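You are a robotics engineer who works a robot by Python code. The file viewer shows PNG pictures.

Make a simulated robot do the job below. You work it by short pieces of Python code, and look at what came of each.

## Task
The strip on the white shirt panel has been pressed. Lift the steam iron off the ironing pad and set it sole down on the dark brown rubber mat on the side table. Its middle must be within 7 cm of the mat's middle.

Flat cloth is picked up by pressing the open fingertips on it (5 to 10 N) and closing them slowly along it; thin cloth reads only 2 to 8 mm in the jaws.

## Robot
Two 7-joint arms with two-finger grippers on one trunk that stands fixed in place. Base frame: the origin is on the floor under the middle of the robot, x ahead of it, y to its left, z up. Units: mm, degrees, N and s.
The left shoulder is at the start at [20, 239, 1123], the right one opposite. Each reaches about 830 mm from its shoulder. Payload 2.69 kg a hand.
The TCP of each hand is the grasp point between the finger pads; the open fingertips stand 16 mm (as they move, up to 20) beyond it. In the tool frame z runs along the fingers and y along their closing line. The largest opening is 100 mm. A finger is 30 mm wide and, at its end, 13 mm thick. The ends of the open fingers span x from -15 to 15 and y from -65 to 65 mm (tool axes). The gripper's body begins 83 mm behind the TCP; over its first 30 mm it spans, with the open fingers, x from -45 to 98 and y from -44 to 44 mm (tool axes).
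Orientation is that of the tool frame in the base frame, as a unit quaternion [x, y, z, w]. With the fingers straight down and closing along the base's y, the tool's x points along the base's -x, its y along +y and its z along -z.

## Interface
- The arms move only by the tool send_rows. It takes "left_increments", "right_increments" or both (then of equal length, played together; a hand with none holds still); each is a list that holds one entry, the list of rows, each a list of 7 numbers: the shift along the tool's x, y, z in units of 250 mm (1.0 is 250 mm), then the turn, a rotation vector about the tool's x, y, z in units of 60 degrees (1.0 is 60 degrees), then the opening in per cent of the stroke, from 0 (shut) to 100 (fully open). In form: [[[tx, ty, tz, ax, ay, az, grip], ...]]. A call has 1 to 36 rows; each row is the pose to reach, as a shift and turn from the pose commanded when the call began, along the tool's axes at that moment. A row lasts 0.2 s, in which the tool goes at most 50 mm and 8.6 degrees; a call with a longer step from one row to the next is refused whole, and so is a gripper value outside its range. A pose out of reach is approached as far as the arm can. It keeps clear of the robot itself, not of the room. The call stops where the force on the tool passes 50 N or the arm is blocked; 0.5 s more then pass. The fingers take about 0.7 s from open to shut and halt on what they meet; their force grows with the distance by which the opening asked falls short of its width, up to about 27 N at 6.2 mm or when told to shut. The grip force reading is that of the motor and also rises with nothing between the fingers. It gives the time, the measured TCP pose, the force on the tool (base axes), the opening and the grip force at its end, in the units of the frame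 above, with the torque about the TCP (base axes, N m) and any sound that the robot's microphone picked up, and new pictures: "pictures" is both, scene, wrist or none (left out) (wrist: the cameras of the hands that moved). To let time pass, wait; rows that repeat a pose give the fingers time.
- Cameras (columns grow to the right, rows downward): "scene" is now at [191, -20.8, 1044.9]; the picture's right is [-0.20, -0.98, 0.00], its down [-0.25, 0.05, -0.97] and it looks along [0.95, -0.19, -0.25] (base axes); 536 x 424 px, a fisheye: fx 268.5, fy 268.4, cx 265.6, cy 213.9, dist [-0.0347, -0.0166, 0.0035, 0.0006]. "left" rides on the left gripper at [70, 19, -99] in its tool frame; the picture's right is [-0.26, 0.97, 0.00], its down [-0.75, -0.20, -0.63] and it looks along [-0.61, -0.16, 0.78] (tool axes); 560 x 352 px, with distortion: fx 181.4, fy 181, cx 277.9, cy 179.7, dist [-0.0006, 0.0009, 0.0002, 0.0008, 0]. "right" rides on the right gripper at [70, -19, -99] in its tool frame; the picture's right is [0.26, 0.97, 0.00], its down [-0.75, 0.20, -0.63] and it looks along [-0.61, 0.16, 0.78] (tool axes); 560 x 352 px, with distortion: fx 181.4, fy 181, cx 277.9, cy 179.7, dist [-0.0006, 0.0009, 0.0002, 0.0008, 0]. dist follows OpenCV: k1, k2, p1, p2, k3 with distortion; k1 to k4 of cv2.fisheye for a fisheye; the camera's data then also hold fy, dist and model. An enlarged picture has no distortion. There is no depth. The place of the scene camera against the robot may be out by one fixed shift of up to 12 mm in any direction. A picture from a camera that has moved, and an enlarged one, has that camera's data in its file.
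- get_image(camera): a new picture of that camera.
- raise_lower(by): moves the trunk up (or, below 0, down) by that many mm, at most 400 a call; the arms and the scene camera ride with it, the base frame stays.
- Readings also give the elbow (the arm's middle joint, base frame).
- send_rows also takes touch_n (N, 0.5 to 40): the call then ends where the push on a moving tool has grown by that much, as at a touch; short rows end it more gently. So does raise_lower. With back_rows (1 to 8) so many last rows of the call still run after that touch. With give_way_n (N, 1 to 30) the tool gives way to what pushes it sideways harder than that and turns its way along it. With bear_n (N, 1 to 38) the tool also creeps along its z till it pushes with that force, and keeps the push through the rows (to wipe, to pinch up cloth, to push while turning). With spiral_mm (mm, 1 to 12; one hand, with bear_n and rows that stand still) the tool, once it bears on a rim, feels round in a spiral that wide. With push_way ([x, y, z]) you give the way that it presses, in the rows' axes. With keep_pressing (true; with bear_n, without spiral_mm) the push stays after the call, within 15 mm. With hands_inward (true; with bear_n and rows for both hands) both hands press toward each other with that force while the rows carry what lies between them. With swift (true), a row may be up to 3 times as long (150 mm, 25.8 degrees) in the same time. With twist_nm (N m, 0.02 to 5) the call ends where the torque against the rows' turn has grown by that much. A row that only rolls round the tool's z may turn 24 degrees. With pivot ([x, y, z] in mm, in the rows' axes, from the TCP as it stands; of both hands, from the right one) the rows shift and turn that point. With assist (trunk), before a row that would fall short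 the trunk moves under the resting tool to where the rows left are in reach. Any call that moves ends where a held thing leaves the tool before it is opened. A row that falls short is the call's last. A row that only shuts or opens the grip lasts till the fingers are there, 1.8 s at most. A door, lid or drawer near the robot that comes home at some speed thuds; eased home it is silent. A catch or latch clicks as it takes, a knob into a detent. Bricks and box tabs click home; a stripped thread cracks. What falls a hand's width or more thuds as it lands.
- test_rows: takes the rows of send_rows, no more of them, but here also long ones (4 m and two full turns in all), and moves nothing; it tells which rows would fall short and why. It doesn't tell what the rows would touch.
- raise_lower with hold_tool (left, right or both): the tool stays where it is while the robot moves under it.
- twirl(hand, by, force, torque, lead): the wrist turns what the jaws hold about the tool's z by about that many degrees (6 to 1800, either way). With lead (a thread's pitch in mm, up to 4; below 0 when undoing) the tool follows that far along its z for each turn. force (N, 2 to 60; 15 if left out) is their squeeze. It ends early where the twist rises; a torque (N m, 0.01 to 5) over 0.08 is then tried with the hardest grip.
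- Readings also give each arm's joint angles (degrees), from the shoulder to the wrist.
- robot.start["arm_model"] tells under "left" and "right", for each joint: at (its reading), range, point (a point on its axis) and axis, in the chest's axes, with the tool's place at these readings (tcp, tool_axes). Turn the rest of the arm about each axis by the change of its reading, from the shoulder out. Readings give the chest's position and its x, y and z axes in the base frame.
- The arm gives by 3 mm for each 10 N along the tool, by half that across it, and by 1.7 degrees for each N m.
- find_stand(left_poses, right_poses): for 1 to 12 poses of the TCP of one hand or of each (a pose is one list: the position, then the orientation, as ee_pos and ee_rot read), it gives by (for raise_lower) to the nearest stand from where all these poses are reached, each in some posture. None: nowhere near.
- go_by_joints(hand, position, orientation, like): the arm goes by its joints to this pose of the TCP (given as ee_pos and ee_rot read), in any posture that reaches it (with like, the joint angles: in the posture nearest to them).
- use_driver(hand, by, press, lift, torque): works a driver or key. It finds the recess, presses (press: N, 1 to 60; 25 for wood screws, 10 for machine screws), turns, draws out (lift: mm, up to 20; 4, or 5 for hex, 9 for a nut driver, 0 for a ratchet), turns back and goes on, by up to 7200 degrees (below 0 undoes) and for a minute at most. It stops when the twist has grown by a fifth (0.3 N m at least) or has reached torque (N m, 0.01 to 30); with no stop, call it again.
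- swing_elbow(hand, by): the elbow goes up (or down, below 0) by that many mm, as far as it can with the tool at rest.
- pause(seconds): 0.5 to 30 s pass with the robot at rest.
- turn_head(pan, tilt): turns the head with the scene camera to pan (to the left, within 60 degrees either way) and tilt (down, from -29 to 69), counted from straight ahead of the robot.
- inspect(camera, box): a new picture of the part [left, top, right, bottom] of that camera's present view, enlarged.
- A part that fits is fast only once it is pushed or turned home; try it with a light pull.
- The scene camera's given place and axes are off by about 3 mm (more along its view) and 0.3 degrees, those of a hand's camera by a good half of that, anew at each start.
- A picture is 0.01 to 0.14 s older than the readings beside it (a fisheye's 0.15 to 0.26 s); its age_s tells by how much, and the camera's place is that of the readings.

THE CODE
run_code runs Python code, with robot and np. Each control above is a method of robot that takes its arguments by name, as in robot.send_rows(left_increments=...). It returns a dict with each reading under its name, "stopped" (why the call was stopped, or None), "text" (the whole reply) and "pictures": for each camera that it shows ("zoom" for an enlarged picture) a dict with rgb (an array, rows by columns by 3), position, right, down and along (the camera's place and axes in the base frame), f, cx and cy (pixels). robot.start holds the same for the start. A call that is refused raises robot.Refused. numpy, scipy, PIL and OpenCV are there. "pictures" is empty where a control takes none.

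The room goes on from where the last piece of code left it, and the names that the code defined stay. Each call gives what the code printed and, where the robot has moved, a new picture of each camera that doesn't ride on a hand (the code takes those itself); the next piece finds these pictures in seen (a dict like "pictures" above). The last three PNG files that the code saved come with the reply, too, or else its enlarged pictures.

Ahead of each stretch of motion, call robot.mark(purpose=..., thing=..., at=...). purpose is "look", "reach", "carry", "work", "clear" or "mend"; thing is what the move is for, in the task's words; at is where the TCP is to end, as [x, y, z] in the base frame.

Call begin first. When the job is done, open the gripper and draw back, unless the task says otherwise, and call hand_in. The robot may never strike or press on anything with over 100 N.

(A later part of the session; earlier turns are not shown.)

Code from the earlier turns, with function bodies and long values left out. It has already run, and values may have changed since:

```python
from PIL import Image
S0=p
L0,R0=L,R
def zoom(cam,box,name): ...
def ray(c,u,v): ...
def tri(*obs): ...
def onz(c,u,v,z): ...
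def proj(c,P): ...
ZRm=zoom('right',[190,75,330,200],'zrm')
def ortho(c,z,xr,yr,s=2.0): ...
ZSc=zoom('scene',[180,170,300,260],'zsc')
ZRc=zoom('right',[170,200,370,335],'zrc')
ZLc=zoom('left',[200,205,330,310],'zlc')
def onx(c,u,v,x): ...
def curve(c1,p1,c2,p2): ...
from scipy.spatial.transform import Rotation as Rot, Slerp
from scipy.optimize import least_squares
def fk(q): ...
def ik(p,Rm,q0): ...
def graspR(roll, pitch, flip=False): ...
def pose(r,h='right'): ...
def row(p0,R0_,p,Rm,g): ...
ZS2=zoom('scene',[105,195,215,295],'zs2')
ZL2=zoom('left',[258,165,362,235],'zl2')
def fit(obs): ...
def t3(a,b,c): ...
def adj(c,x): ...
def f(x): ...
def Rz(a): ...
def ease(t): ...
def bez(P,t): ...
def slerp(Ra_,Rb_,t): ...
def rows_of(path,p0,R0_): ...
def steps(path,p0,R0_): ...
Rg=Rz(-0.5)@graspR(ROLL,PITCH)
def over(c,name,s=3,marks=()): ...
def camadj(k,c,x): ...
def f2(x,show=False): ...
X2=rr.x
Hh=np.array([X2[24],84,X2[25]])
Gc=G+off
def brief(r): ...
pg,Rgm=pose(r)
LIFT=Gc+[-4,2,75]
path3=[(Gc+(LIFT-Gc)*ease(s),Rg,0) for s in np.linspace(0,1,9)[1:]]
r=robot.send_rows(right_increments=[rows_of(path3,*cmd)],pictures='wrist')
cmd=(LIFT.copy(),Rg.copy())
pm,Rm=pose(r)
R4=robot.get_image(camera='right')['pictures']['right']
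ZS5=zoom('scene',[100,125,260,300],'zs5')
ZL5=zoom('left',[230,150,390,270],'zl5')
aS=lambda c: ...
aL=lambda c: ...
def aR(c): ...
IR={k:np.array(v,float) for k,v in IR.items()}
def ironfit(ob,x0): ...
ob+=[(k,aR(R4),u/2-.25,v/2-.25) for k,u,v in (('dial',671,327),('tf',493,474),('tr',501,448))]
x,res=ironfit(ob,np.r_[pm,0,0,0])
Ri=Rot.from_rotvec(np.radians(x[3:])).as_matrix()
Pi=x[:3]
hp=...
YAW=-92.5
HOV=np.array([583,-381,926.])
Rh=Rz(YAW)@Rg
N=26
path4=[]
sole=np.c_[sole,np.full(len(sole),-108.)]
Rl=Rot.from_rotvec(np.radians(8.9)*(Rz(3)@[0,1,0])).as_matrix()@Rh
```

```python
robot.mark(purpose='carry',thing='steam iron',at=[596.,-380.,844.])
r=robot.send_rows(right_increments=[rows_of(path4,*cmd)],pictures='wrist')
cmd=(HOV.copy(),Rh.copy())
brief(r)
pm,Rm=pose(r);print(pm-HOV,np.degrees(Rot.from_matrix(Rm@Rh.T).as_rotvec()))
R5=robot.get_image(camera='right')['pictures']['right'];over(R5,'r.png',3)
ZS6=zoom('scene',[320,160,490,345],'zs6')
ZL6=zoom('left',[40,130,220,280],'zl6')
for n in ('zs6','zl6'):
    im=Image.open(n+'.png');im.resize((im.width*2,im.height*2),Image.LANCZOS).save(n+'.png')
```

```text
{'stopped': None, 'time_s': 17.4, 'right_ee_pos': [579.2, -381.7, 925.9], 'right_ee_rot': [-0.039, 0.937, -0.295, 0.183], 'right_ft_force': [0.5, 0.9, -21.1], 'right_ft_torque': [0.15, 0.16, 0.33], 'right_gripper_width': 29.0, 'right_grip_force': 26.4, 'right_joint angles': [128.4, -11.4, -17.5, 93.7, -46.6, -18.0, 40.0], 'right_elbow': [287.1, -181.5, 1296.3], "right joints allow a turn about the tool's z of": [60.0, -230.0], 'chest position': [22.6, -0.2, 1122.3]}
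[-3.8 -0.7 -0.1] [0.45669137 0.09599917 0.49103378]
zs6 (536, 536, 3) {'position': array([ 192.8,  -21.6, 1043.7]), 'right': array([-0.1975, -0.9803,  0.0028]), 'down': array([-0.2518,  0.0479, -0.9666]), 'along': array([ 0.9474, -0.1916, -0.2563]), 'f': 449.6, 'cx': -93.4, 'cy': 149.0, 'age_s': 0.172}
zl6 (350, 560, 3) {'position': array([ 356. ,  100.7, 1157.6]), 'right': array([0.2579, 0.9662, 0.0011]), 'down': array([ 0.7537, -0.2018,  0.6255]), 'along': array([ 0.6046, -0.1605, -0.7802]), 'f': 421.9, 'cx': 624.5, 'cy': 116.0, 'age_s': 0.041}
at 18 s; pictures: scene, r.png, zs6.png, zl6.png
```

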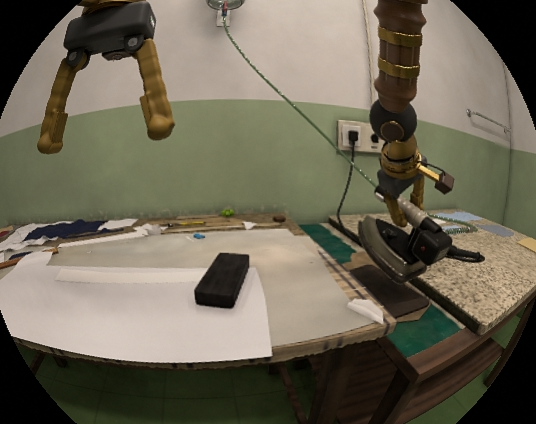

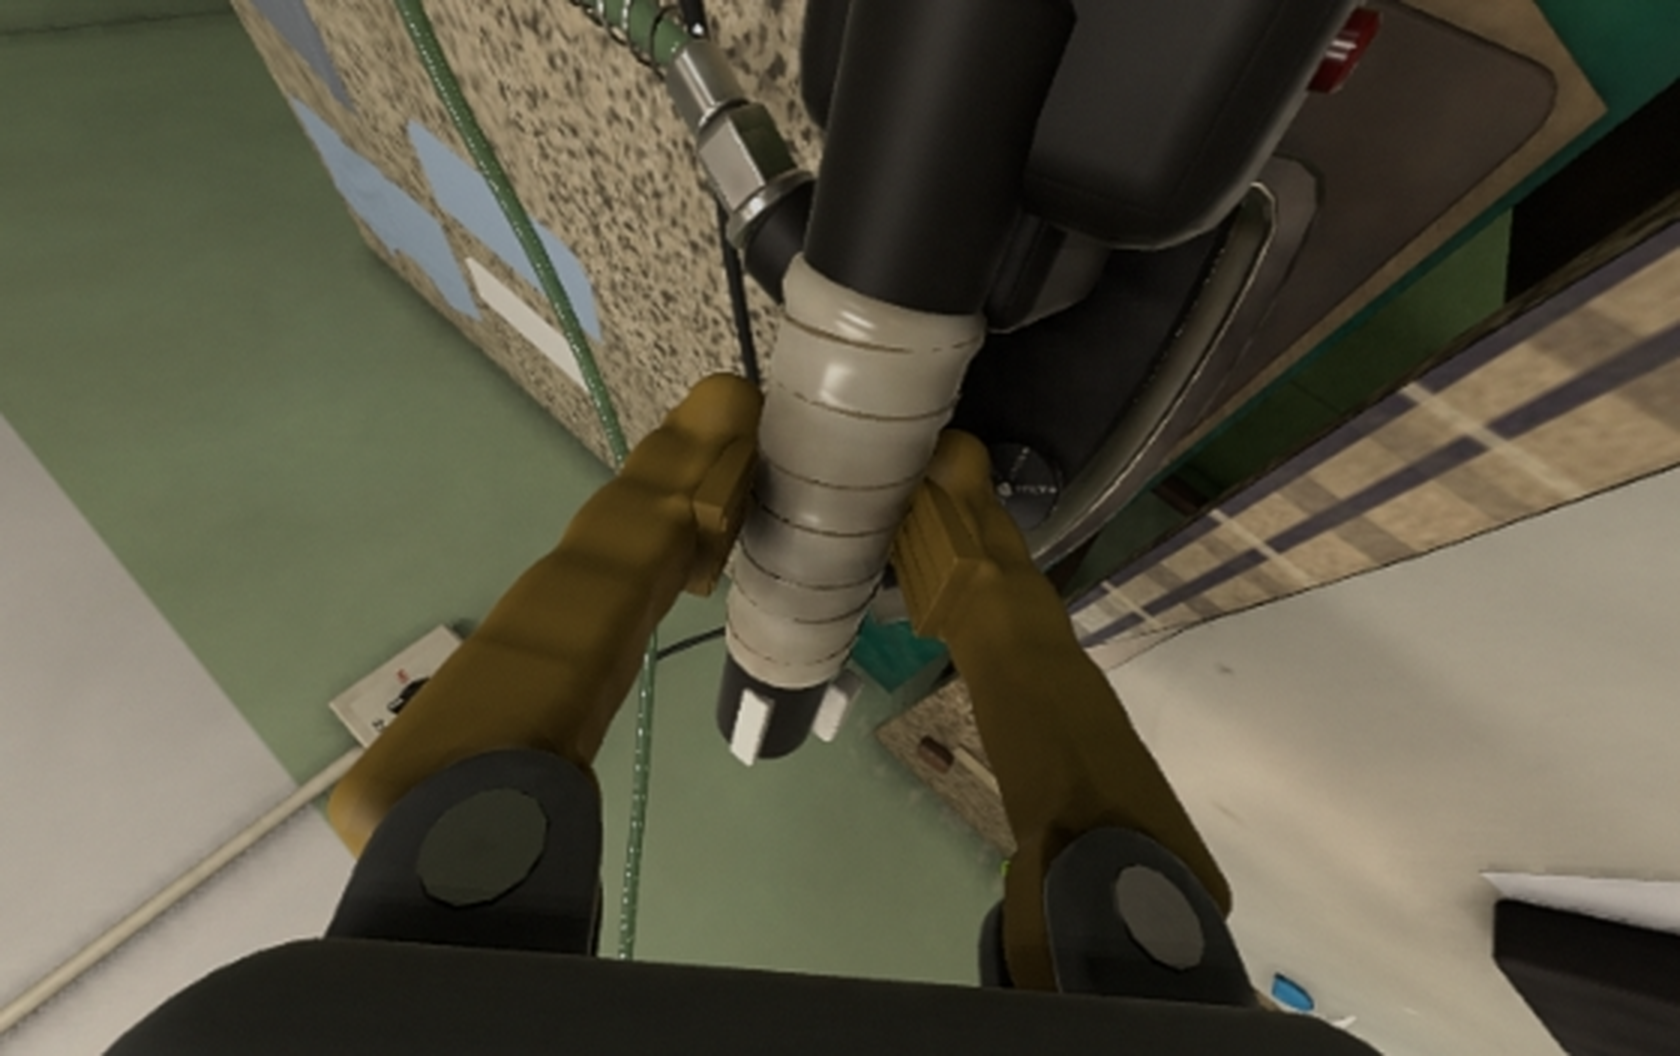

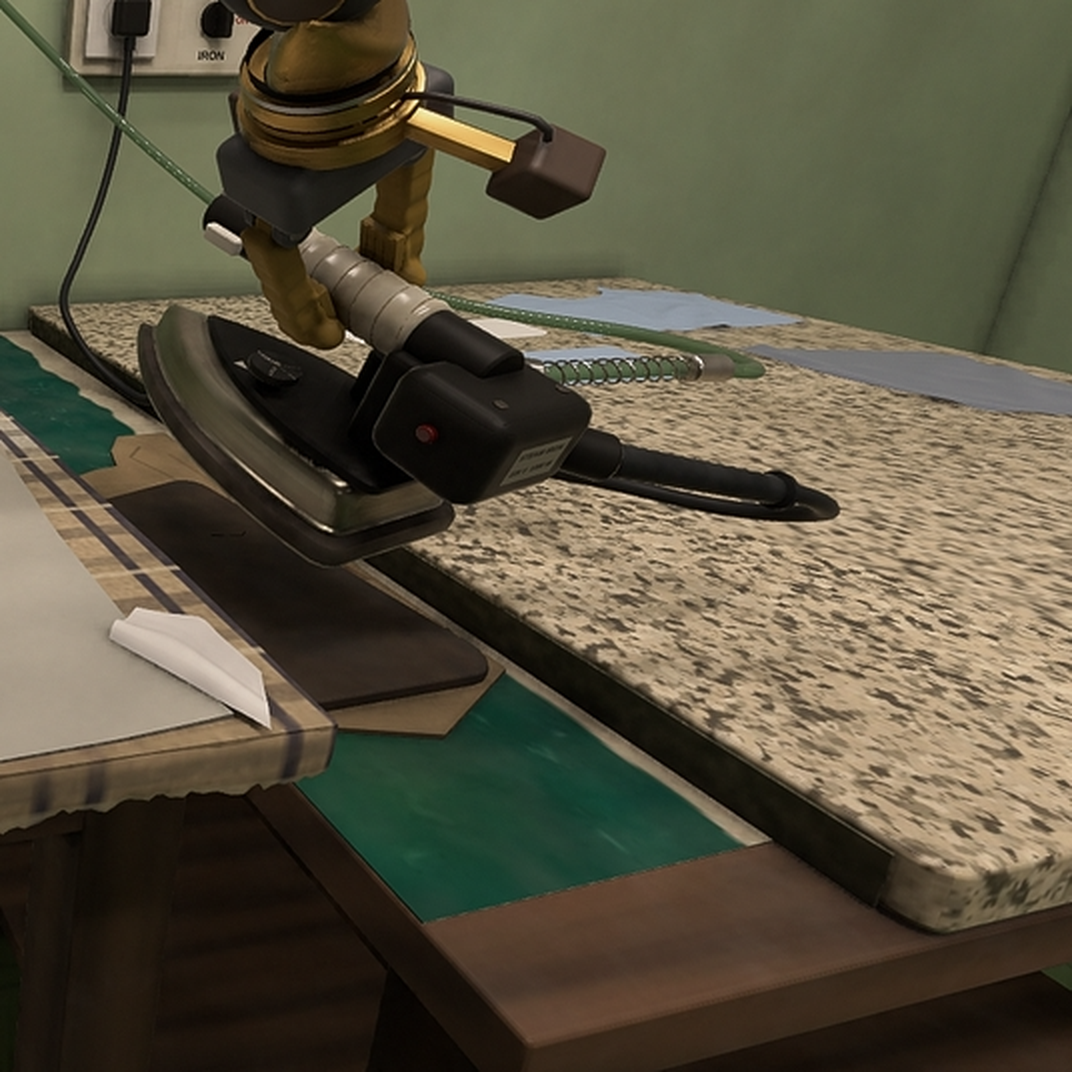

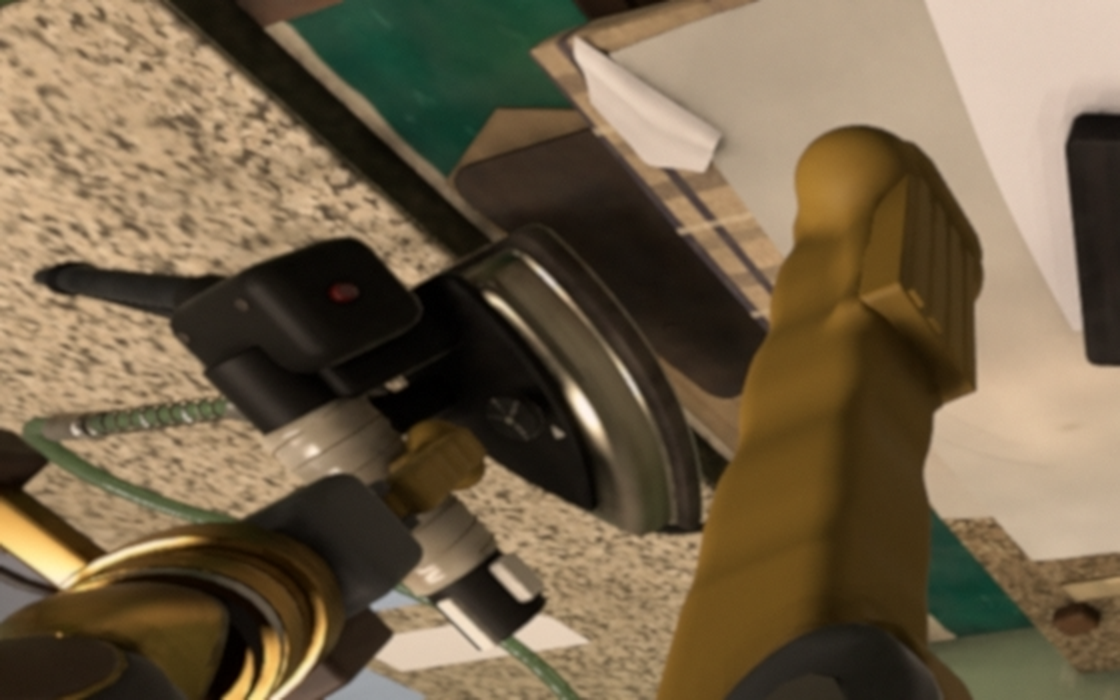

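```python
ob=[(k,aS(ZS6),u/2,v/2) for k,u,v in (('lamp',426,433),('dial',273,363),('relief',783,489),('tri',240,365),('cover',209,317),('screw',501,404),('tip',141,330))]
ob+=[(k,aL(ZL6),u/2,v/2) for k,u,v in (('lamp',343,292),('dial',513,418),('tri',559,433),('cover',593,510),('screw',241,305),('relief',62,279),('tf',487,646),('tr',446,603),('tip',699,528))]
ob+=[(k,aR(R5),u/3-.33,v/3-.33) for k,u,v in (('dial',1004,490),('tf',740,760),('tr',758,697),('lamp',1352,52))]
x0=np.r_[pm,np.degrees(Rot.from_matrix(Rz(YAW)@Ri).as_rotvec())]
x,res=ironfit(ob,x0);print(x.round(1),res)
Ri2=Rot.from_rotvec(np.radians(x[3:])).as_matrix();Pi2=x[:3]
fw=Ri2@[0,1,0];rt=Ri2@[1,0,0]
print('heading',np.degrees(np.arctan2(fw[1],fw[0])),'pitch',np.degrees(np.arcsin(fw[2])),'right',rt,'up',Ri2[:,2])
print((Pi2+(Ri2@sole.T).T).round())
print('sleeve',tri((aS(ZS6),712/2,366/2),(aL(ZL6),66/2,425/2)))
S6=robot.get_image(camera='scene')['pictures']['scene']
over(S6,'s.png',3)
print('mat near left', tri((aR(R5),1553/3,85/3),(aR(ZRm),351,93)), 'card',tri((aR(R5),1607/3,108/3),(aR(ZRm),364,93)))
print('granite edge',tri((aS(ZS6),30/2,307/2),(aR(R0),638/3,722/3)))
H=curve(aR(R5),np.array([(405,0),(450,100),(500,190),(560,300),(610,420),(652,650),(640,800),(625,950)])/3,aS(S6),[(470,230),(455,223),(430,213),(410,203),(380,187),(350,162),(320,130),(290,102),(260,72),(240,50),(228,35),(224,18)])
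```

```text
[ 579.8 -385.3  925.1   12.1  -14.4  -77.4] [ 0.1 -0.2  1.5 -0.3  0.4 -1.9 -0.1 -1.5 -0.8 -2.1 -1.7 -1.5 -0.6 -3.6
 -0.4 -3.9 -2.3 -1.4 -0.6 -2.5 -0.7 -1.3 -0.  -4.3  1.2 -4.2  4.7 -0.5
  0.3 -3.8 -3.4 -2.3 -2.5  1.8 -0.6  1.5 -1.5  1.9 -8.   5.2]
heading 12.505985146470115 pitch 17.1084635702894 right [ 0.19894551 -0.97833623  0.05726178] up [-0.2996593  -0.00509668  0.95403267]
[[ 530. -347.  797.]
 [ 552. -454.  803.]
 [ 586. -330.  814.]
 [ 610. -446.  821.]
 [ 635. -326.  830.]
 [ 656. -428.  836.]
 [ 684. -337.  845.]
 [ 697. -398.  849.]
 [ 726. -359.  858.]]
sleeve (array([ 535.2, -569.4,  887.8]), [1.3, 1.3])
mat near left (array([ 505.6, -322.3,  758.7]), [0.2, 0.2]) card (array([ 506. , -309.3,  748.6]), [1.0, 1.0])
granite edge (array([1128.4, -468.9,  761.6]), [1.2, 1.2])
(array([ 602.6, -665.6,  857.7]), [0.2, 0.2])
(array([ 619.2, -628. ,  869.6]), [0.0, 0.0])
(array([ 624.3, -575.5,  884.8]), [0.5, 0.5])
(array([ 636.5, -527.5,  897.9]), [0.4, 0.4])
(array([ 656.1, -485.9,  912.6]), [0.3, 0.3])
(array([ 768.4, -438.6,  944.3]), [0.3, 0.3])
(array([ 864.1, -400.1,  996.8]), [0.1, 0.1])
(array([ 892. , -348.7, 1054.4]), [0.4, 0.4])
at 18 s; pictures: s.png
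```

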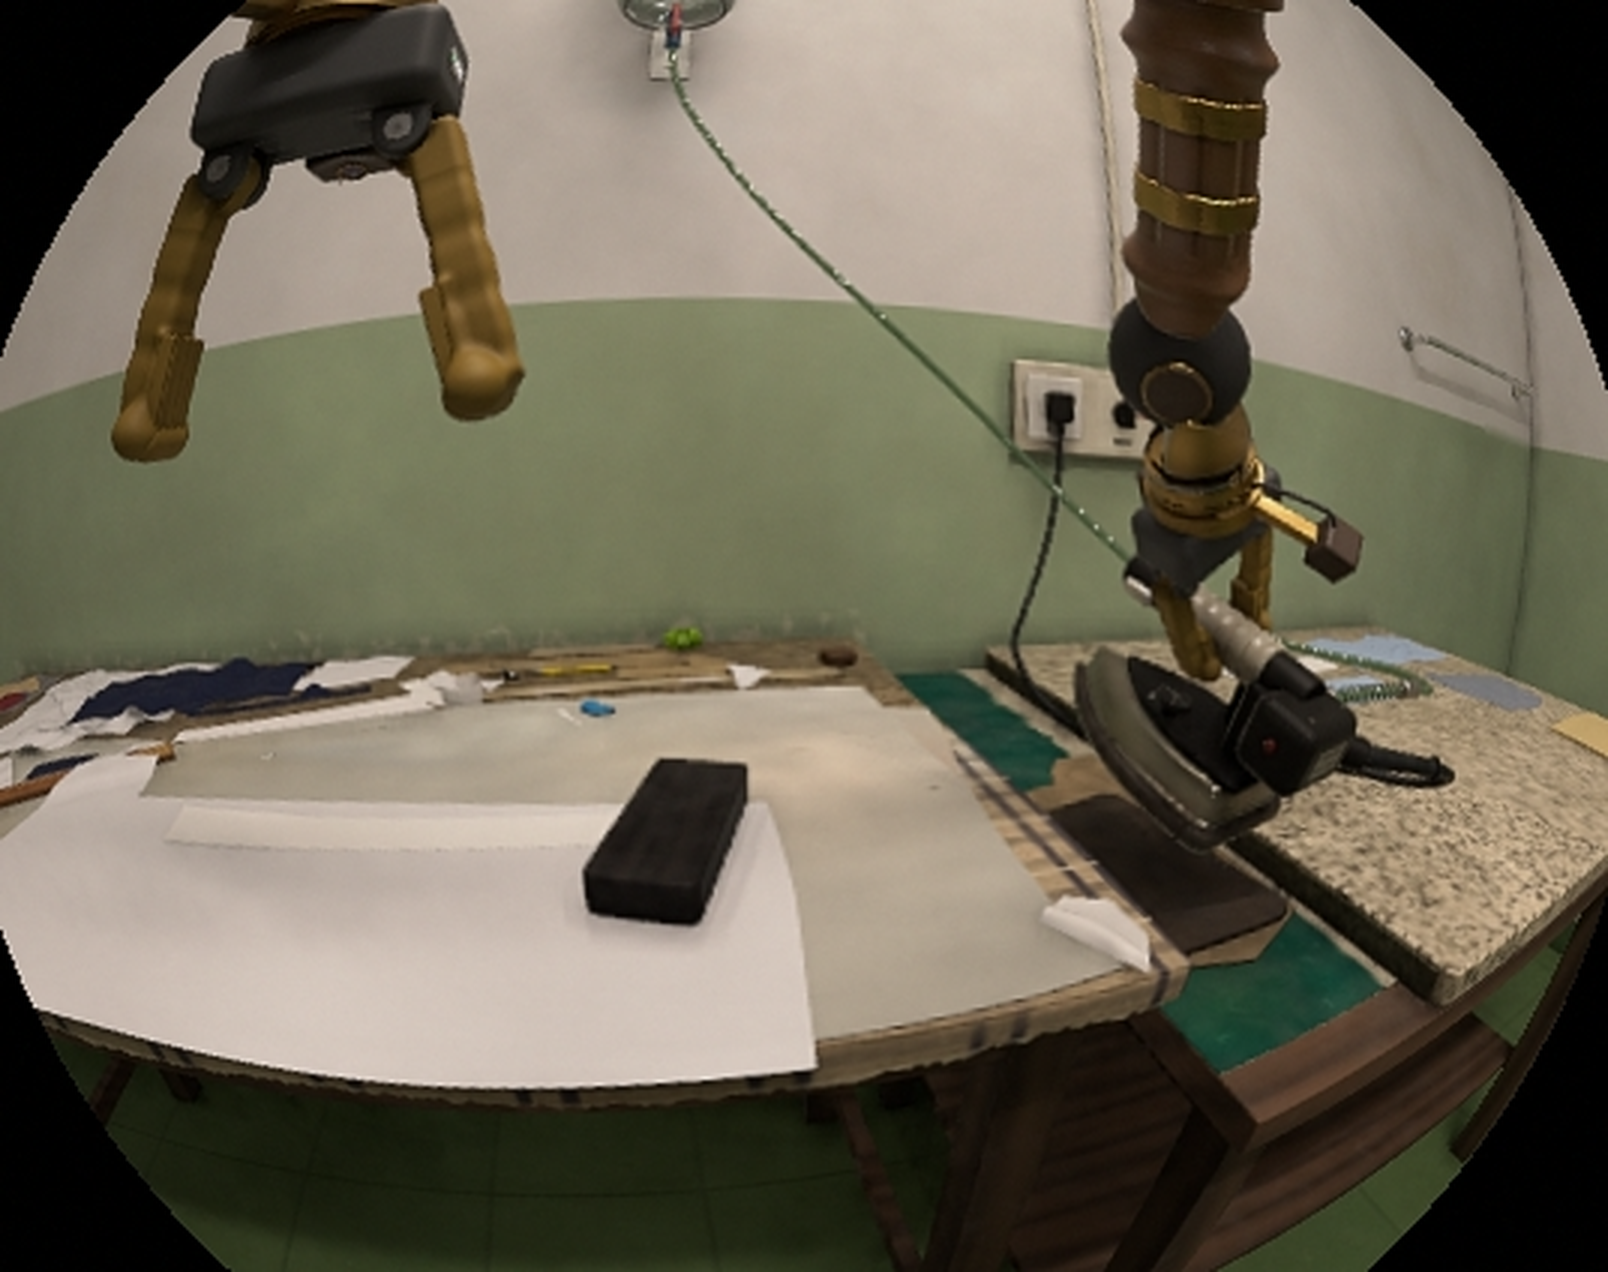

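```python
ZSc2=zoom('scene',[180,170,300,260],'zsc2')
ZLc2=zoom('left',[200,205,330,310],'zlc2')
ZRc2=zoom('right',[270,200,450,345],'zrc2')
for n in ('zsc2','zlc2','zrc2'):
    im=Image.open(n+'.png');im.resize((im.width*2,im.height*2),Image.LANCZOS).save(n+'.png')
print('brown start',tri((aS(ZSc),638/2,563/2),(aR(ZRc),655/2,260/2),(aL(ZLc),562/2,386/2)))
```

```text
zsc2 (536, 536, 3) {'position': array([ 192.8,  -21.6, 1043.7]), 'right': array([-0.1975, -0.9803,  0.0028]), 'down': array([-0.2518,  0.0479, -0.9666]), 'along': array([ 0.9474, -0.1916, -0.2563]), 'f': 1151.1, 'cx': 385.9, 'cy': 262.5, 'age_s': 0.172}
zlc2 (350, 560, 3) {'position': array([ 356. ,  100.7, 1157.6]), 'right': array([0.2579, 0.9662, 0.0011]), 'down': array([ 0.7537, -0.2018,  0.6255]), 'along': array([ 0.6046, -0.1605, -0.7802]), 'f': 603.2, 'cx': 323.2, 'cy': -84.5, 'age_s': 0.041}
zrc2 (350, 560, 3) {'position': array([ 479. , -355.5,  988.6]), 'right': array([-0.2087,  0.7485, -0.6294]), 'down': array([0.4744, 0.6403, 0.6041]), 'along': array([ 0.8552, -0.1725, -0.4888]), 'f': 436.9, 'cx': 82.9, 'cy': -48.9, 'age_s': 0.047}
brown start (array([1065.6, -145.7,  791.4]), [0.6, 0.4, 0.6])
at 18 s; pictures: zsc2.png, zlc2.png, zrc2.png
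```

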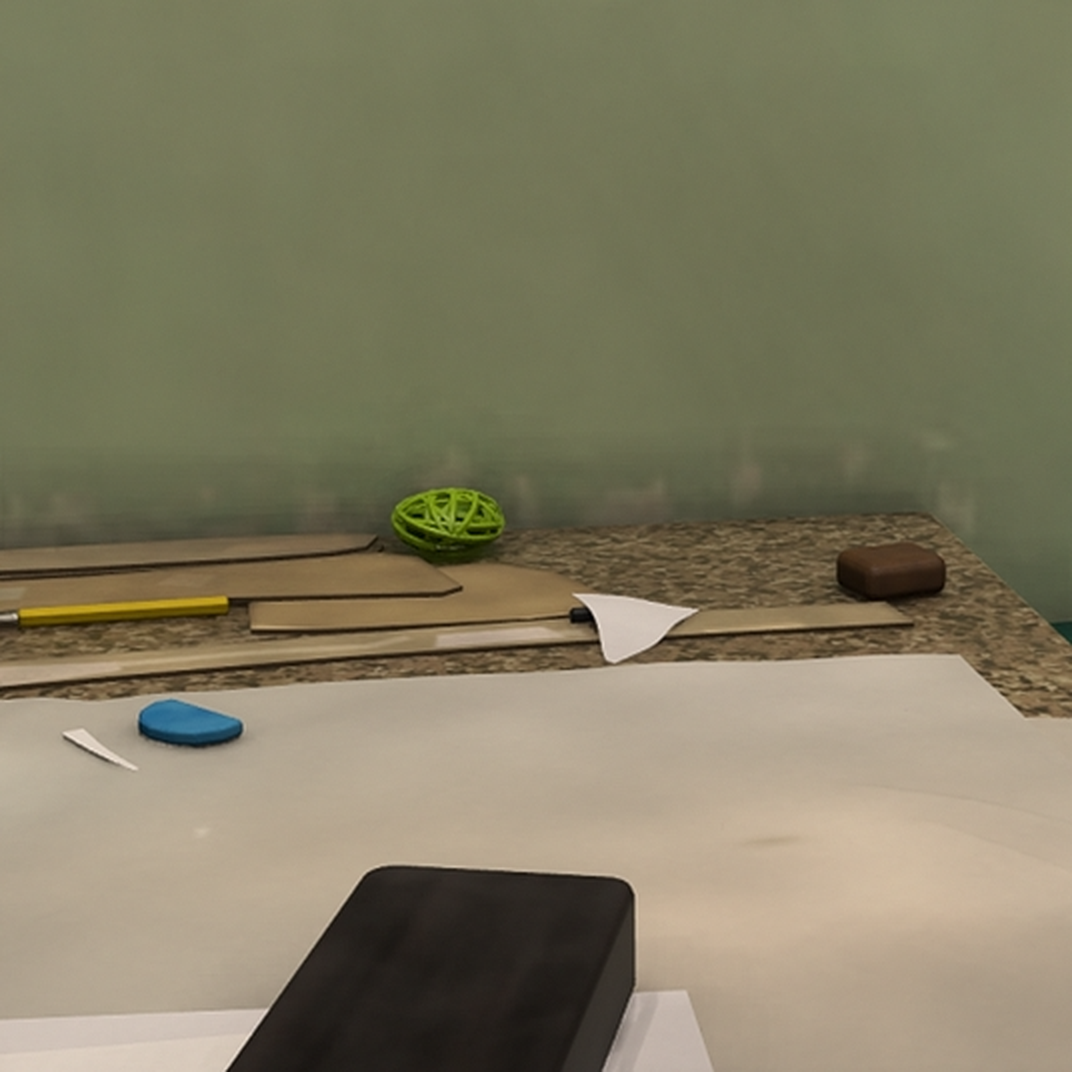

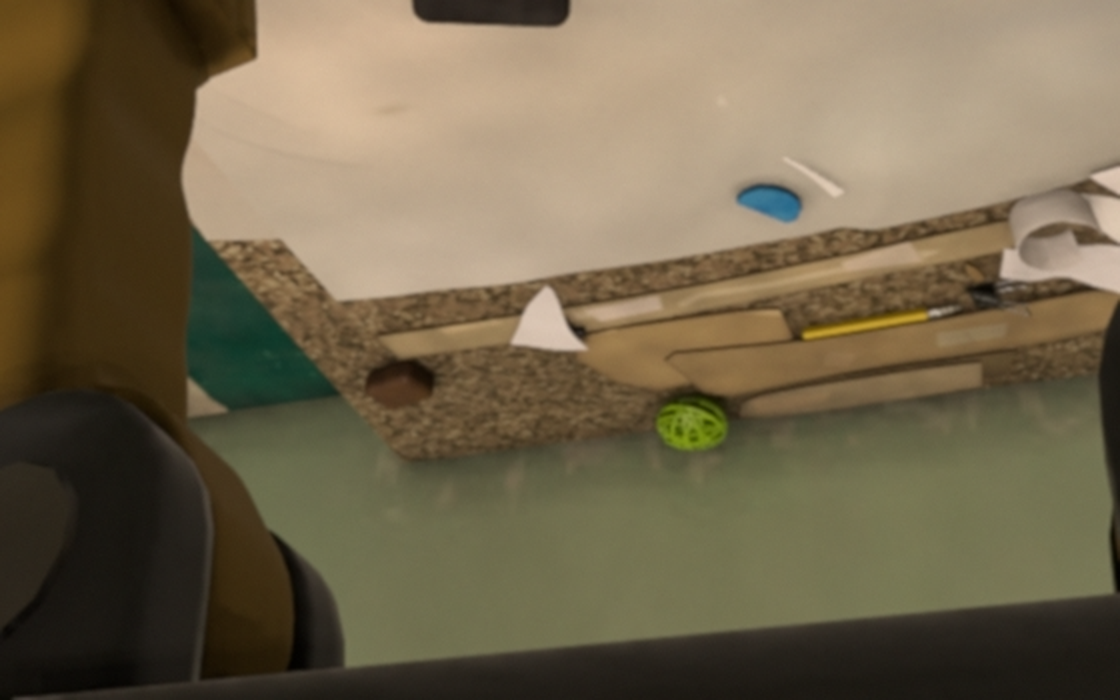

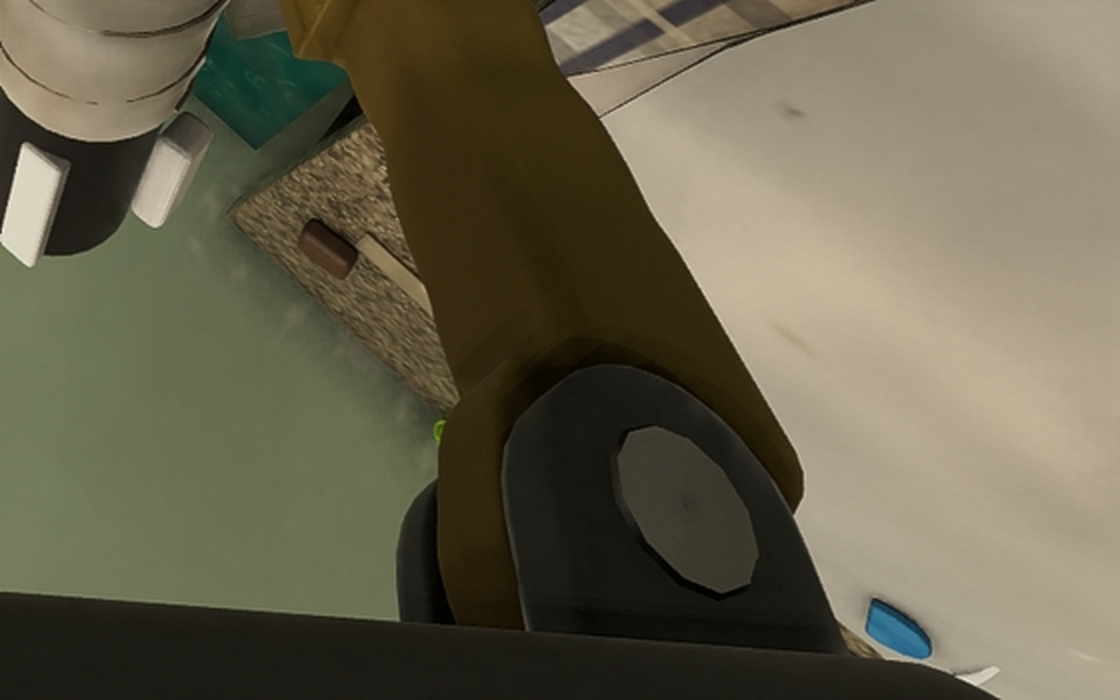

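```python
print('brown now',tri((aS(ZSc2),891/2,570/2),(aL(ZLc2),400/2,385/2),(aR(ZRc2),328/2,249/2)))
print('scrap start',[onz(aL(ZLc),u/2,v/2,788) for u,v in ((550,294),(635,316),(583,347))])
print('scrap now',[onz(aL(ZLc2),u/2,v/2,788) for u,v in ((547,287),(513,344),(586,350))])
ZS7=zoom('scene',[350,175,465,295],'zs7')
ZL7=zoom('left',[75,165,195,265],'zl7')
ZR7=zoom('right',[220,0,540,270],'zr7')
for n in ('zs7','zl7','zr7'):
    im=Image.open(n+'.png');im.resize((im.width*2,im.height*2),Image.LANCZOS).save(n+'.png')
for c,n,a in ((ZS7,'zs7',aS),(ZL7,'zl7',aL),(ZR7,'zr7',aR)):
    print(n,{k:(proj(a(c),Pi2+Ri2@(v-Hh))*2).round().tolist() for k,v in IR.items()})
```

```text
brown now (array([1026.9, -238.4,  792.2]), [0.4, 2.1, 2.2])
scrap start [array([ 965.3, -121.9,  788. ]), array([1001.6,  -80.9,  788. ]), array([1028.1, -121.1,  788. ])]
scrap now [array([ 954.4, -119.7,  788. ]), array([1009.4, -159.1,  788. ]), array([1027.6, -118.6,  788. ])]
zs7 (536, 536, 3) {'position': array([ 192.8,  -21.6, 1043.7]), 'right': array([-0.1975, -0.9803,  0.0028]), 'down': array([-0.2518,  0.0479, -0.9666]), 'along': array([ 0.9474, -0.1916, -0.2563]), 'f': 789.9, 'cx': -258.7, 'cy': 180.5, 'age_s': 0.172}
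zl7 (350, 560, 3) {'position': array([ 356. ,  100.7, 1157.6]), 'right': array([0.2579, 0.9662, 0.0011]), 'down': array([ 0.7537, -0.2018,  0.6255]), 'along': array([ 0.6046, -0.1605, -0.7802]), 'f': 632.9, 'cx': 779.4, 'cy': 51.4, 'age_s': 0.041}
zr7 (350, 560, 3) {'position': array([ 479. , -355.5,  988.6]), 'right': array([-0.2087,  0.7485, -0.6294]), 'down': array([0.4744, 0.6403, 0.6041]), 'along': array([ 0.8552, -0.1725, -0.4888]), 'f': 234.4, 'cx': 186.4, 'cy': 232.9, 'age_s': 0.047}
zs7 {'lamp': [560.0, 598.0], 'dial': [295.0, 474.0], 'off': [263.0, 453.0], 'tf': [203.0, 166.0], 'tr': [277.0, 209.0], 'relief': [1188.0, 691.0], 'tip': [57.0, 407.0], 'tri': [232.0, 474.0], 'cover': [176.0, 388.0], 'screw': [686.0, 543.0]}
zl7 {'lamp': [199.0, 184.0], 'dial': [450.0, 379.0], 'off': [476.0, 406.0], 'tf': [426.0, 723.0], 'tr': [355.0, 651.0], 'relief': [-219.0, 164.0], 'tip': [726.0, 542.0], 'tri': [522.0, 399.0], 'cover': [573.0, 517.0], 'screw': [47.0, 203.0]}
zr7 {'lamp': [787.0, 65.0], 'dial': [509.0, 430.0], 'off': [494.0, 459.0], 'tf': [289.0, 662.0], 'tr': [301.0, 609.0], 'relief': [143.0, -600.0], 'tip': [420.0, 538.0], 'tri': [501.0, 459.0], 'cover': [412.0, 515.0], 'screw': [751.0, -157.0]}
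at 18 s; pictures: zs7.png, zl7.png, zr7.png
```

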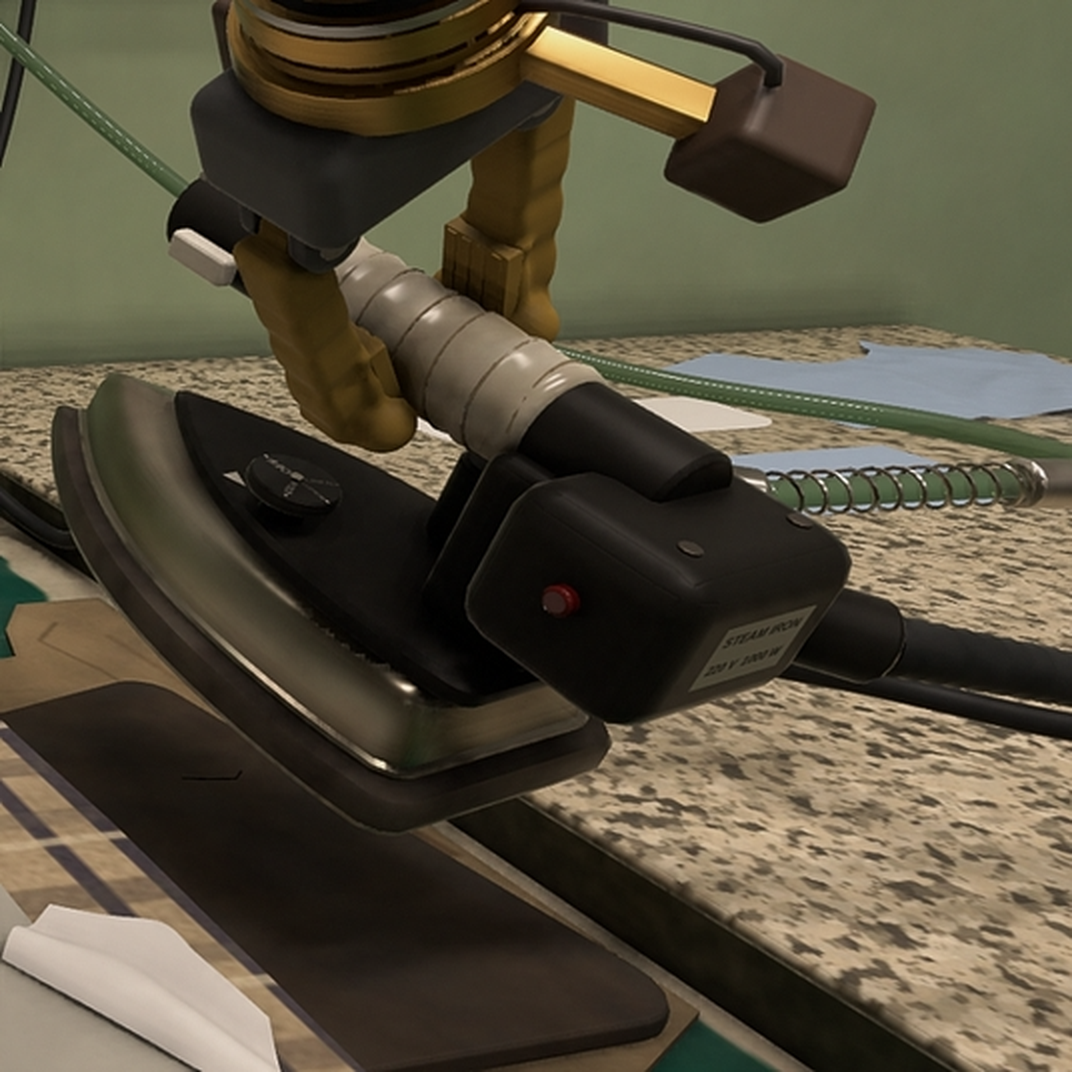

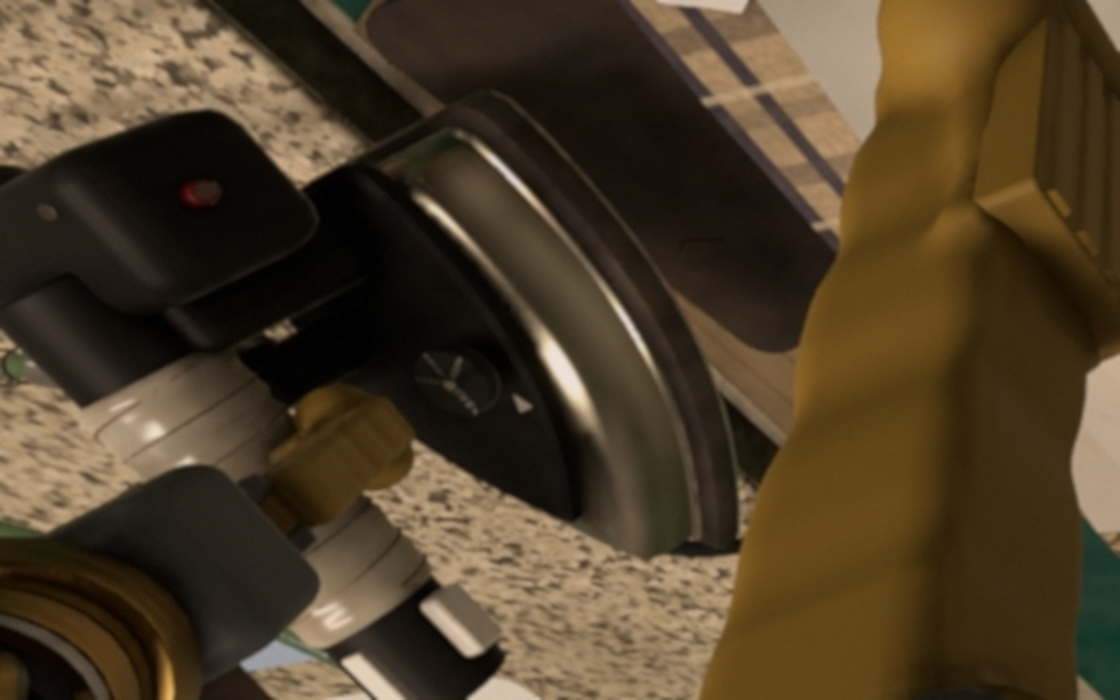

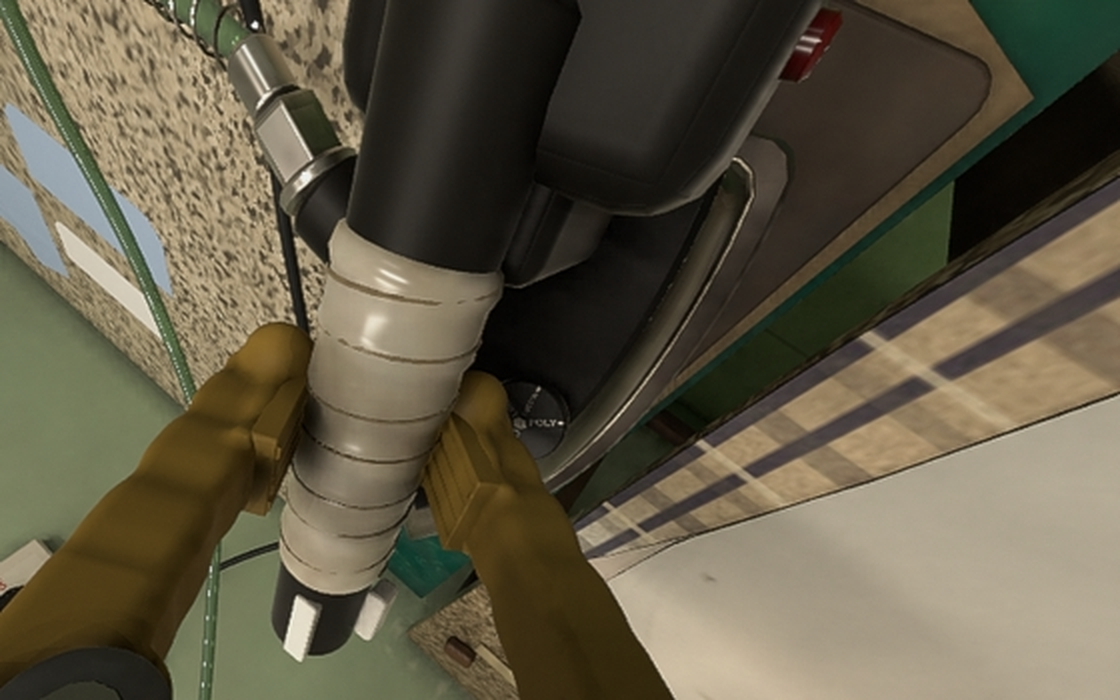

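```python
def ironfit(ob,x0):
    rs=[(k,)+ray(c,u,v) for k,c,u,v in ob]
    def f(x):
        Rr=Rot.from_rotvec(np.radians(x[3:])).as_matrix()
        return np.concatenate([np.cross(x[:3]+Rr@(IR[k]-Hh)-o,d) for k,o,d in rs])
    s=least_squares(f,x0,loss='soft_l1');return s.x,np.linalg.norm(s.fun.reshape(-1,3),axis=1).round(1)
def report(x):
    Rr=Rot.from_rotvec(np.radians(x[3:])).as_matrix();fw=Rr@[0,1,0]
    print('grip pt',x[:3].round(1),'heading %.1f pitch %.1f'%(np.degrees(np.arctan2(fw[1],fw[0])),np.degrees(np.arcsin(fw[2]))),'right',Rr[:,0].round(3),'up',Rr[:,2].round(3))
    return x[:3].copy(),Rr
obA=[(k,aS(ZS7),u/2,v/2) for k,u,v in (('lamp',558,600),('dial',297,477),('off',265,455),('tri',233,477),('cover',177,392),('screw',690,549),('tip',57,410))]+[('relief',aS(ZS6),783/2,489/2)]
obA+=[(k,aL(ZL7),u/2,v/2) for k,u,v in (('lamp',202,193),('dial',450,386),('off',476,412),('tri',522,404),('cover',577,519),('screw',48,212),('tr',355,658))]+[('relief',aL(ZL6),62/2,279/2),('tf',aL(ZL6),487/2,646/2)]
obB=[(k,aR(ZR7),u/2,v/2) for k,u,v in (('dial',520,424),('tf',295,657),('tr',307,603),('lamp',815,48))]
for o_ in (obA,obA+obB):
    xx,res=ironfit(o_,x);print(res);P_,R_=report(xx)
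    print((P_+(R_@sole.T).T).round().tolist())
print('in-hand shift seen by right cam',[np.round(np.cross(ironfit(obA,x)[0][:3]+Rot.from_rotvec(np.radians(ironfit(obA,x)[0][3:])).as_matrix()@(IR[k]-Hh)-ray(c,u,v)[0],ray(c,u,v)[1]),1) for k,c,u,v in obB])
print('scratch',tri((aS(ZS7),242/2,772/2),(aL(ZL7),681/2,246/2)),tri((aS(ZS7),182/2,776/2),(aL(ZL7),724/2,239/2)))
print('heel corners',tri((aS(ZS7),385/2,833/2),(aL(ZL7),490/2,91/2)))
print('mat near edge',[onz(aS(ZS7),u/2,v/2,736) for u,v in ((370,1062),(640,1025),(668,995))])
print('mat left edge by right cam',[onz(aR(ZR7),u/2,v/2,736) for u,v in ((988,85),(880,2),(900,178),(700,345))])
print('granite top edge',[onz(aS(ZS7),u/2,v/2,762) for u,v in ((525,800),(960,1070))],'foot',[onz(aS(ZS7),u/2,v/2,726) for u,v in ((445,820),(810,1070))])
```

```text
[1.2 0.7 0.6 0.9 0.8 1.8 1.1 1.3 0.5 1.2 0.9 0.7 0.8 0.8 1.6 3.  3. ]
grip pt [ 583.1 -389.2  923.4] heading 12.4 pitch 17.0 right [ 0.2   -0.979  0.049] up [-0.297 -0.013  0.955]
[[533.0, -350.0, 795.0], [555.0, -457.0, 801.0], [589.0, -333.0, 813.0], [613.0, -449.0, 819.0], [638.0, -330.0, 828.0], [659.0, -431.0, 833.0], [687.0, -340.0, 843.0], [700.0, -401.0, 846.0], [729.0, -363.0, 856.0]]
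[0.8 0.9 0.7 0.6 1.  1.9 0.6 1.9 2.  2.2 1.8 1.7 1.1 1.8 2.1 2.2 3.4 4.2
 2.  2.1 4.2]
grip pt [ 581.  -386.   924.5] heading 12.6 pitch 16.9 right [ 0.2   -0.978  0.058] up [-0.296 -0.004  0.955]
[[531.0, -348.0, 796.0], [553.0, -455.0, 802.0], [587.0, -331.0, 814.0], [611.0, -446.0, 820.0], [636.0, -327.0, 829.0], [657.0, -429.0, 835.0], [685.0, -338.0, 844.0], [698.0, -398.0, 848.0], [727.0, -360.0, 857.0]]
in-hand shift seen by right cam [array([3.5, 4.5, 3.6]), array([0.6, 1.1, 4.5]), array([1. , 1.5, 3.8]), array([5.1, 5.5, 0.6])]
scratch (array([ 662.8, -411.8,  737.3]), [0.4, 0.4]) (array([ 662.9, -386.8,  738.6]), [0.9, 0.9])
heel corners (array([ 534.2, -354.9,  795.2]), [0.4, 0.4])
mat near edge [array([ 514.6, -343.5,  736. ]), array([ 513.6, -432.2,  736. ]), array([ 523.4, -452.6,  736. ])]
mat left edge by right cam [array([ 509.5, -316.7,  736. ]), array([ 505. , -356.4,  736. ]), array([ 535. , -312.7,  736. ]), array([ 618.5, -314.1,  736. ])]
granite top edge [array([ 589.6, -460.9,  762. ]), array([ 455.9, -462.2,  762. ])] foot [array([ 634.8, -477. ,  726. ]), array([ 498.4, -476.6,  726. ])]
at 18 s; pictures: none, as the robot has not moved
```

```python
xx,_=ironfit(obA,x);Pn,Rn=report(xx);Pn=Pn+[-2,2,0]
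HEEL=np.array([0,-76,-108.])
def ironR(head,pitch): return Rz(head-90)@Rot.from_euler('x',pitch,degrees=True).as_matrix()
cmd0=(cmd[0].copy(),cmd[1].copy())
def hand_for(heel,Rr):
    P=np.array(heel)-Rr@HEEL;D=Rr@Rn.T
    return P+D@(cmd0[0]-Pn),D@cmd0[1]
h0=Pn+Rn@HEEL;h1=np.array([522,-384,729.]);Rt=ironR(3,17)
print('heel now',h0)
path5=[]
n=14
for i in range(1,n+1):
    s=i/n;k=ease(min(1,s/0.6))
    h=h0+(h1-h0)*[k,k,s];Rr=slerp(Rn,Rt,k)
    path5.append(hand_for(h,Rr)+(0,))
    S=(h-Rr@HEEL)+(Rr@sole.T).T
    if i%2==0:print(path5[-1][0].round(),S[0].round(),S[1].round(),S[3].round())
pl,Rl=hand_for([522,-384,737],ironR(3,0));print(pl,Rl.round(2))
t=robot.test_rows(right_increments=[rows_of(path5+[(pl,Rl,0),(pl-90*Rl[:,2],Rl,50)],*cmd)])['text'];print(t,steps(path5,*cmd))
if t.startswith('every'):
    robot.mark(purpose='carry',thing='steam iron',at=[float(v) for v in pl])
    r=robot.send_rows(right_increments=[rows_of(path5,*cmd)],touch_n=5,pictures='wrist')
    print(r['text'])
    pm,Rm=pose(r)
    R8=robot.get_image(camera='right')['pictures']['right'];over(R8,'r.png',2)
    ZS8=zoom('scene',[335,205,455,335],'zs8')
    ZL8=zoom('left',[85,140,205,245],'zl8')
    for n in ('zs8','zl8'):
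        im=Image.open(n+'.png');im.resize((im.width*2,im.height*2),Image.LANCZOS).save(n+'.png')
```

```text
grip pt [ 583.1 -389.2  923.4] heading 12.4 pitch 17.0 right [ 0.2   -0.979  0.049] up [-0.297 -0.013  0.955]
heel now [ 542.13038613 -401.48476966  797.98553066]
[ 581. -380.  916.] [ 529. -345.  786.] [ 549. -453.  790.] [ 607. -446.  809.]
[ 575. -379.  907.] [ 526. -339.  777.] [ 540. -448.  780.] [ 598. -444.  798.]
[ 569. -377.  897.] [ 521. -333.  768.] [ 530. -442.  769.] [ 589. -441.  787.]
[ 566. -376.  887.] [ 519. -329.  759.] [ 525. -439.  759.] [ 584. -440.  776.]
[ 566. -376.  877.] [ 519. -329.  749.] [ 525. -439.  749.] [ 583. -440.  767.]
[ 566. -376.  867.] [ 519. -329.  739.] [ 525. -439.  739.] [ 583. -440.  757.]
[ 566. -376.  857.] [ 519. -329.  729.] [ 525. -439.  729.] [ 583. -440.  747.]
[ 601.45876992 -374.25460105  846.85893941] [[-1.   -0.    0.03]
 [-0.02  0.82 -0.57]
 [-0.03 -0.57 -0.82]]
every row is in reach (np.float64(5.8), np.float64(1.6))
time_s: 21.5
left_ee_pos: [423.4, 82.2, 1056.8]
left_ee_rot: [0.0, 1.0, 0.002, -0.002]
left_ft_force: [0.5, 0.1, -0.1]
left_ft_torque: [0.0, -0.02, 0.0]
left_gripper_width: 100.1
left_grip_force: 0.1
left_joint angles: [157.8, -3.5, 24.9, 102.0, -8.1, -55.9, 28.9]
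left_elbow: [164.0, 208.5, 1408.8]
right_ee_pos: [563.8, -375.4, 869.8]
right_ee_rot: [0.031, 0.945, -0.288, 0.154]
right_ft_force: [1.5, 0.7, -19.1]
right_ft_torque: [-0.02, 0.25, 0.39]
right_gripper_width: 29.0
right_grip_force: 27.2
right_joint angles: [121.0, -12.8, -18.2, 91.2, -41.3, -19.9, 46.5]
right_elbow: [308.8, -176.6, 1261.1]
right joints allow a turn about the tool's z of: [50.0, -230.0]
trunk travel left (down, up): [-349.0, 341.0]
chest position: [22.4, 0.1, 1122.2]
chest axes: [[0.9998, 0.0, -0.019], [0.0, 1.0, 0.0008], [0.019, -0.0008, 0.9998]]
head pan, tilt: [-11.4, 13.8]
stopped in row 14 (right hand): the force on the tool changed by as much as was asked; the commanded pose now lies on the row's line, as far along as the tool got
zs8 (536, 536, 3) {'position': array([ 192.6,  -21.5, 1043.6]), 'right': array([-0.1975, -0.9803,  0.003 ]), 'down': array([-0.2517,  0.0478, -0.9666]), 'along': array([ 0.9474, -0.1917, -0.2561]), 'f': 737.7, 'cx': -195.7, 'cy': 49.1, 'age_s': 0.17}
zl8 (350, 560, 3) {'position': array([ 355.5,  101. , 1157.2]), 'right': array([2.573e-01, 9.663e-01, 3.000e-04]), 'down': array([ 0.7522, -0.2004,  0.6277]), 'along': array([ 0.6066, -0.1613, -0.7785]), 'f': 602.3, 'cx': 722.0, 'cy': 132.3, 'age_s': 0.04}
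at 22 s; pictures: scene, r.png, zs8.png, zl8.png
```

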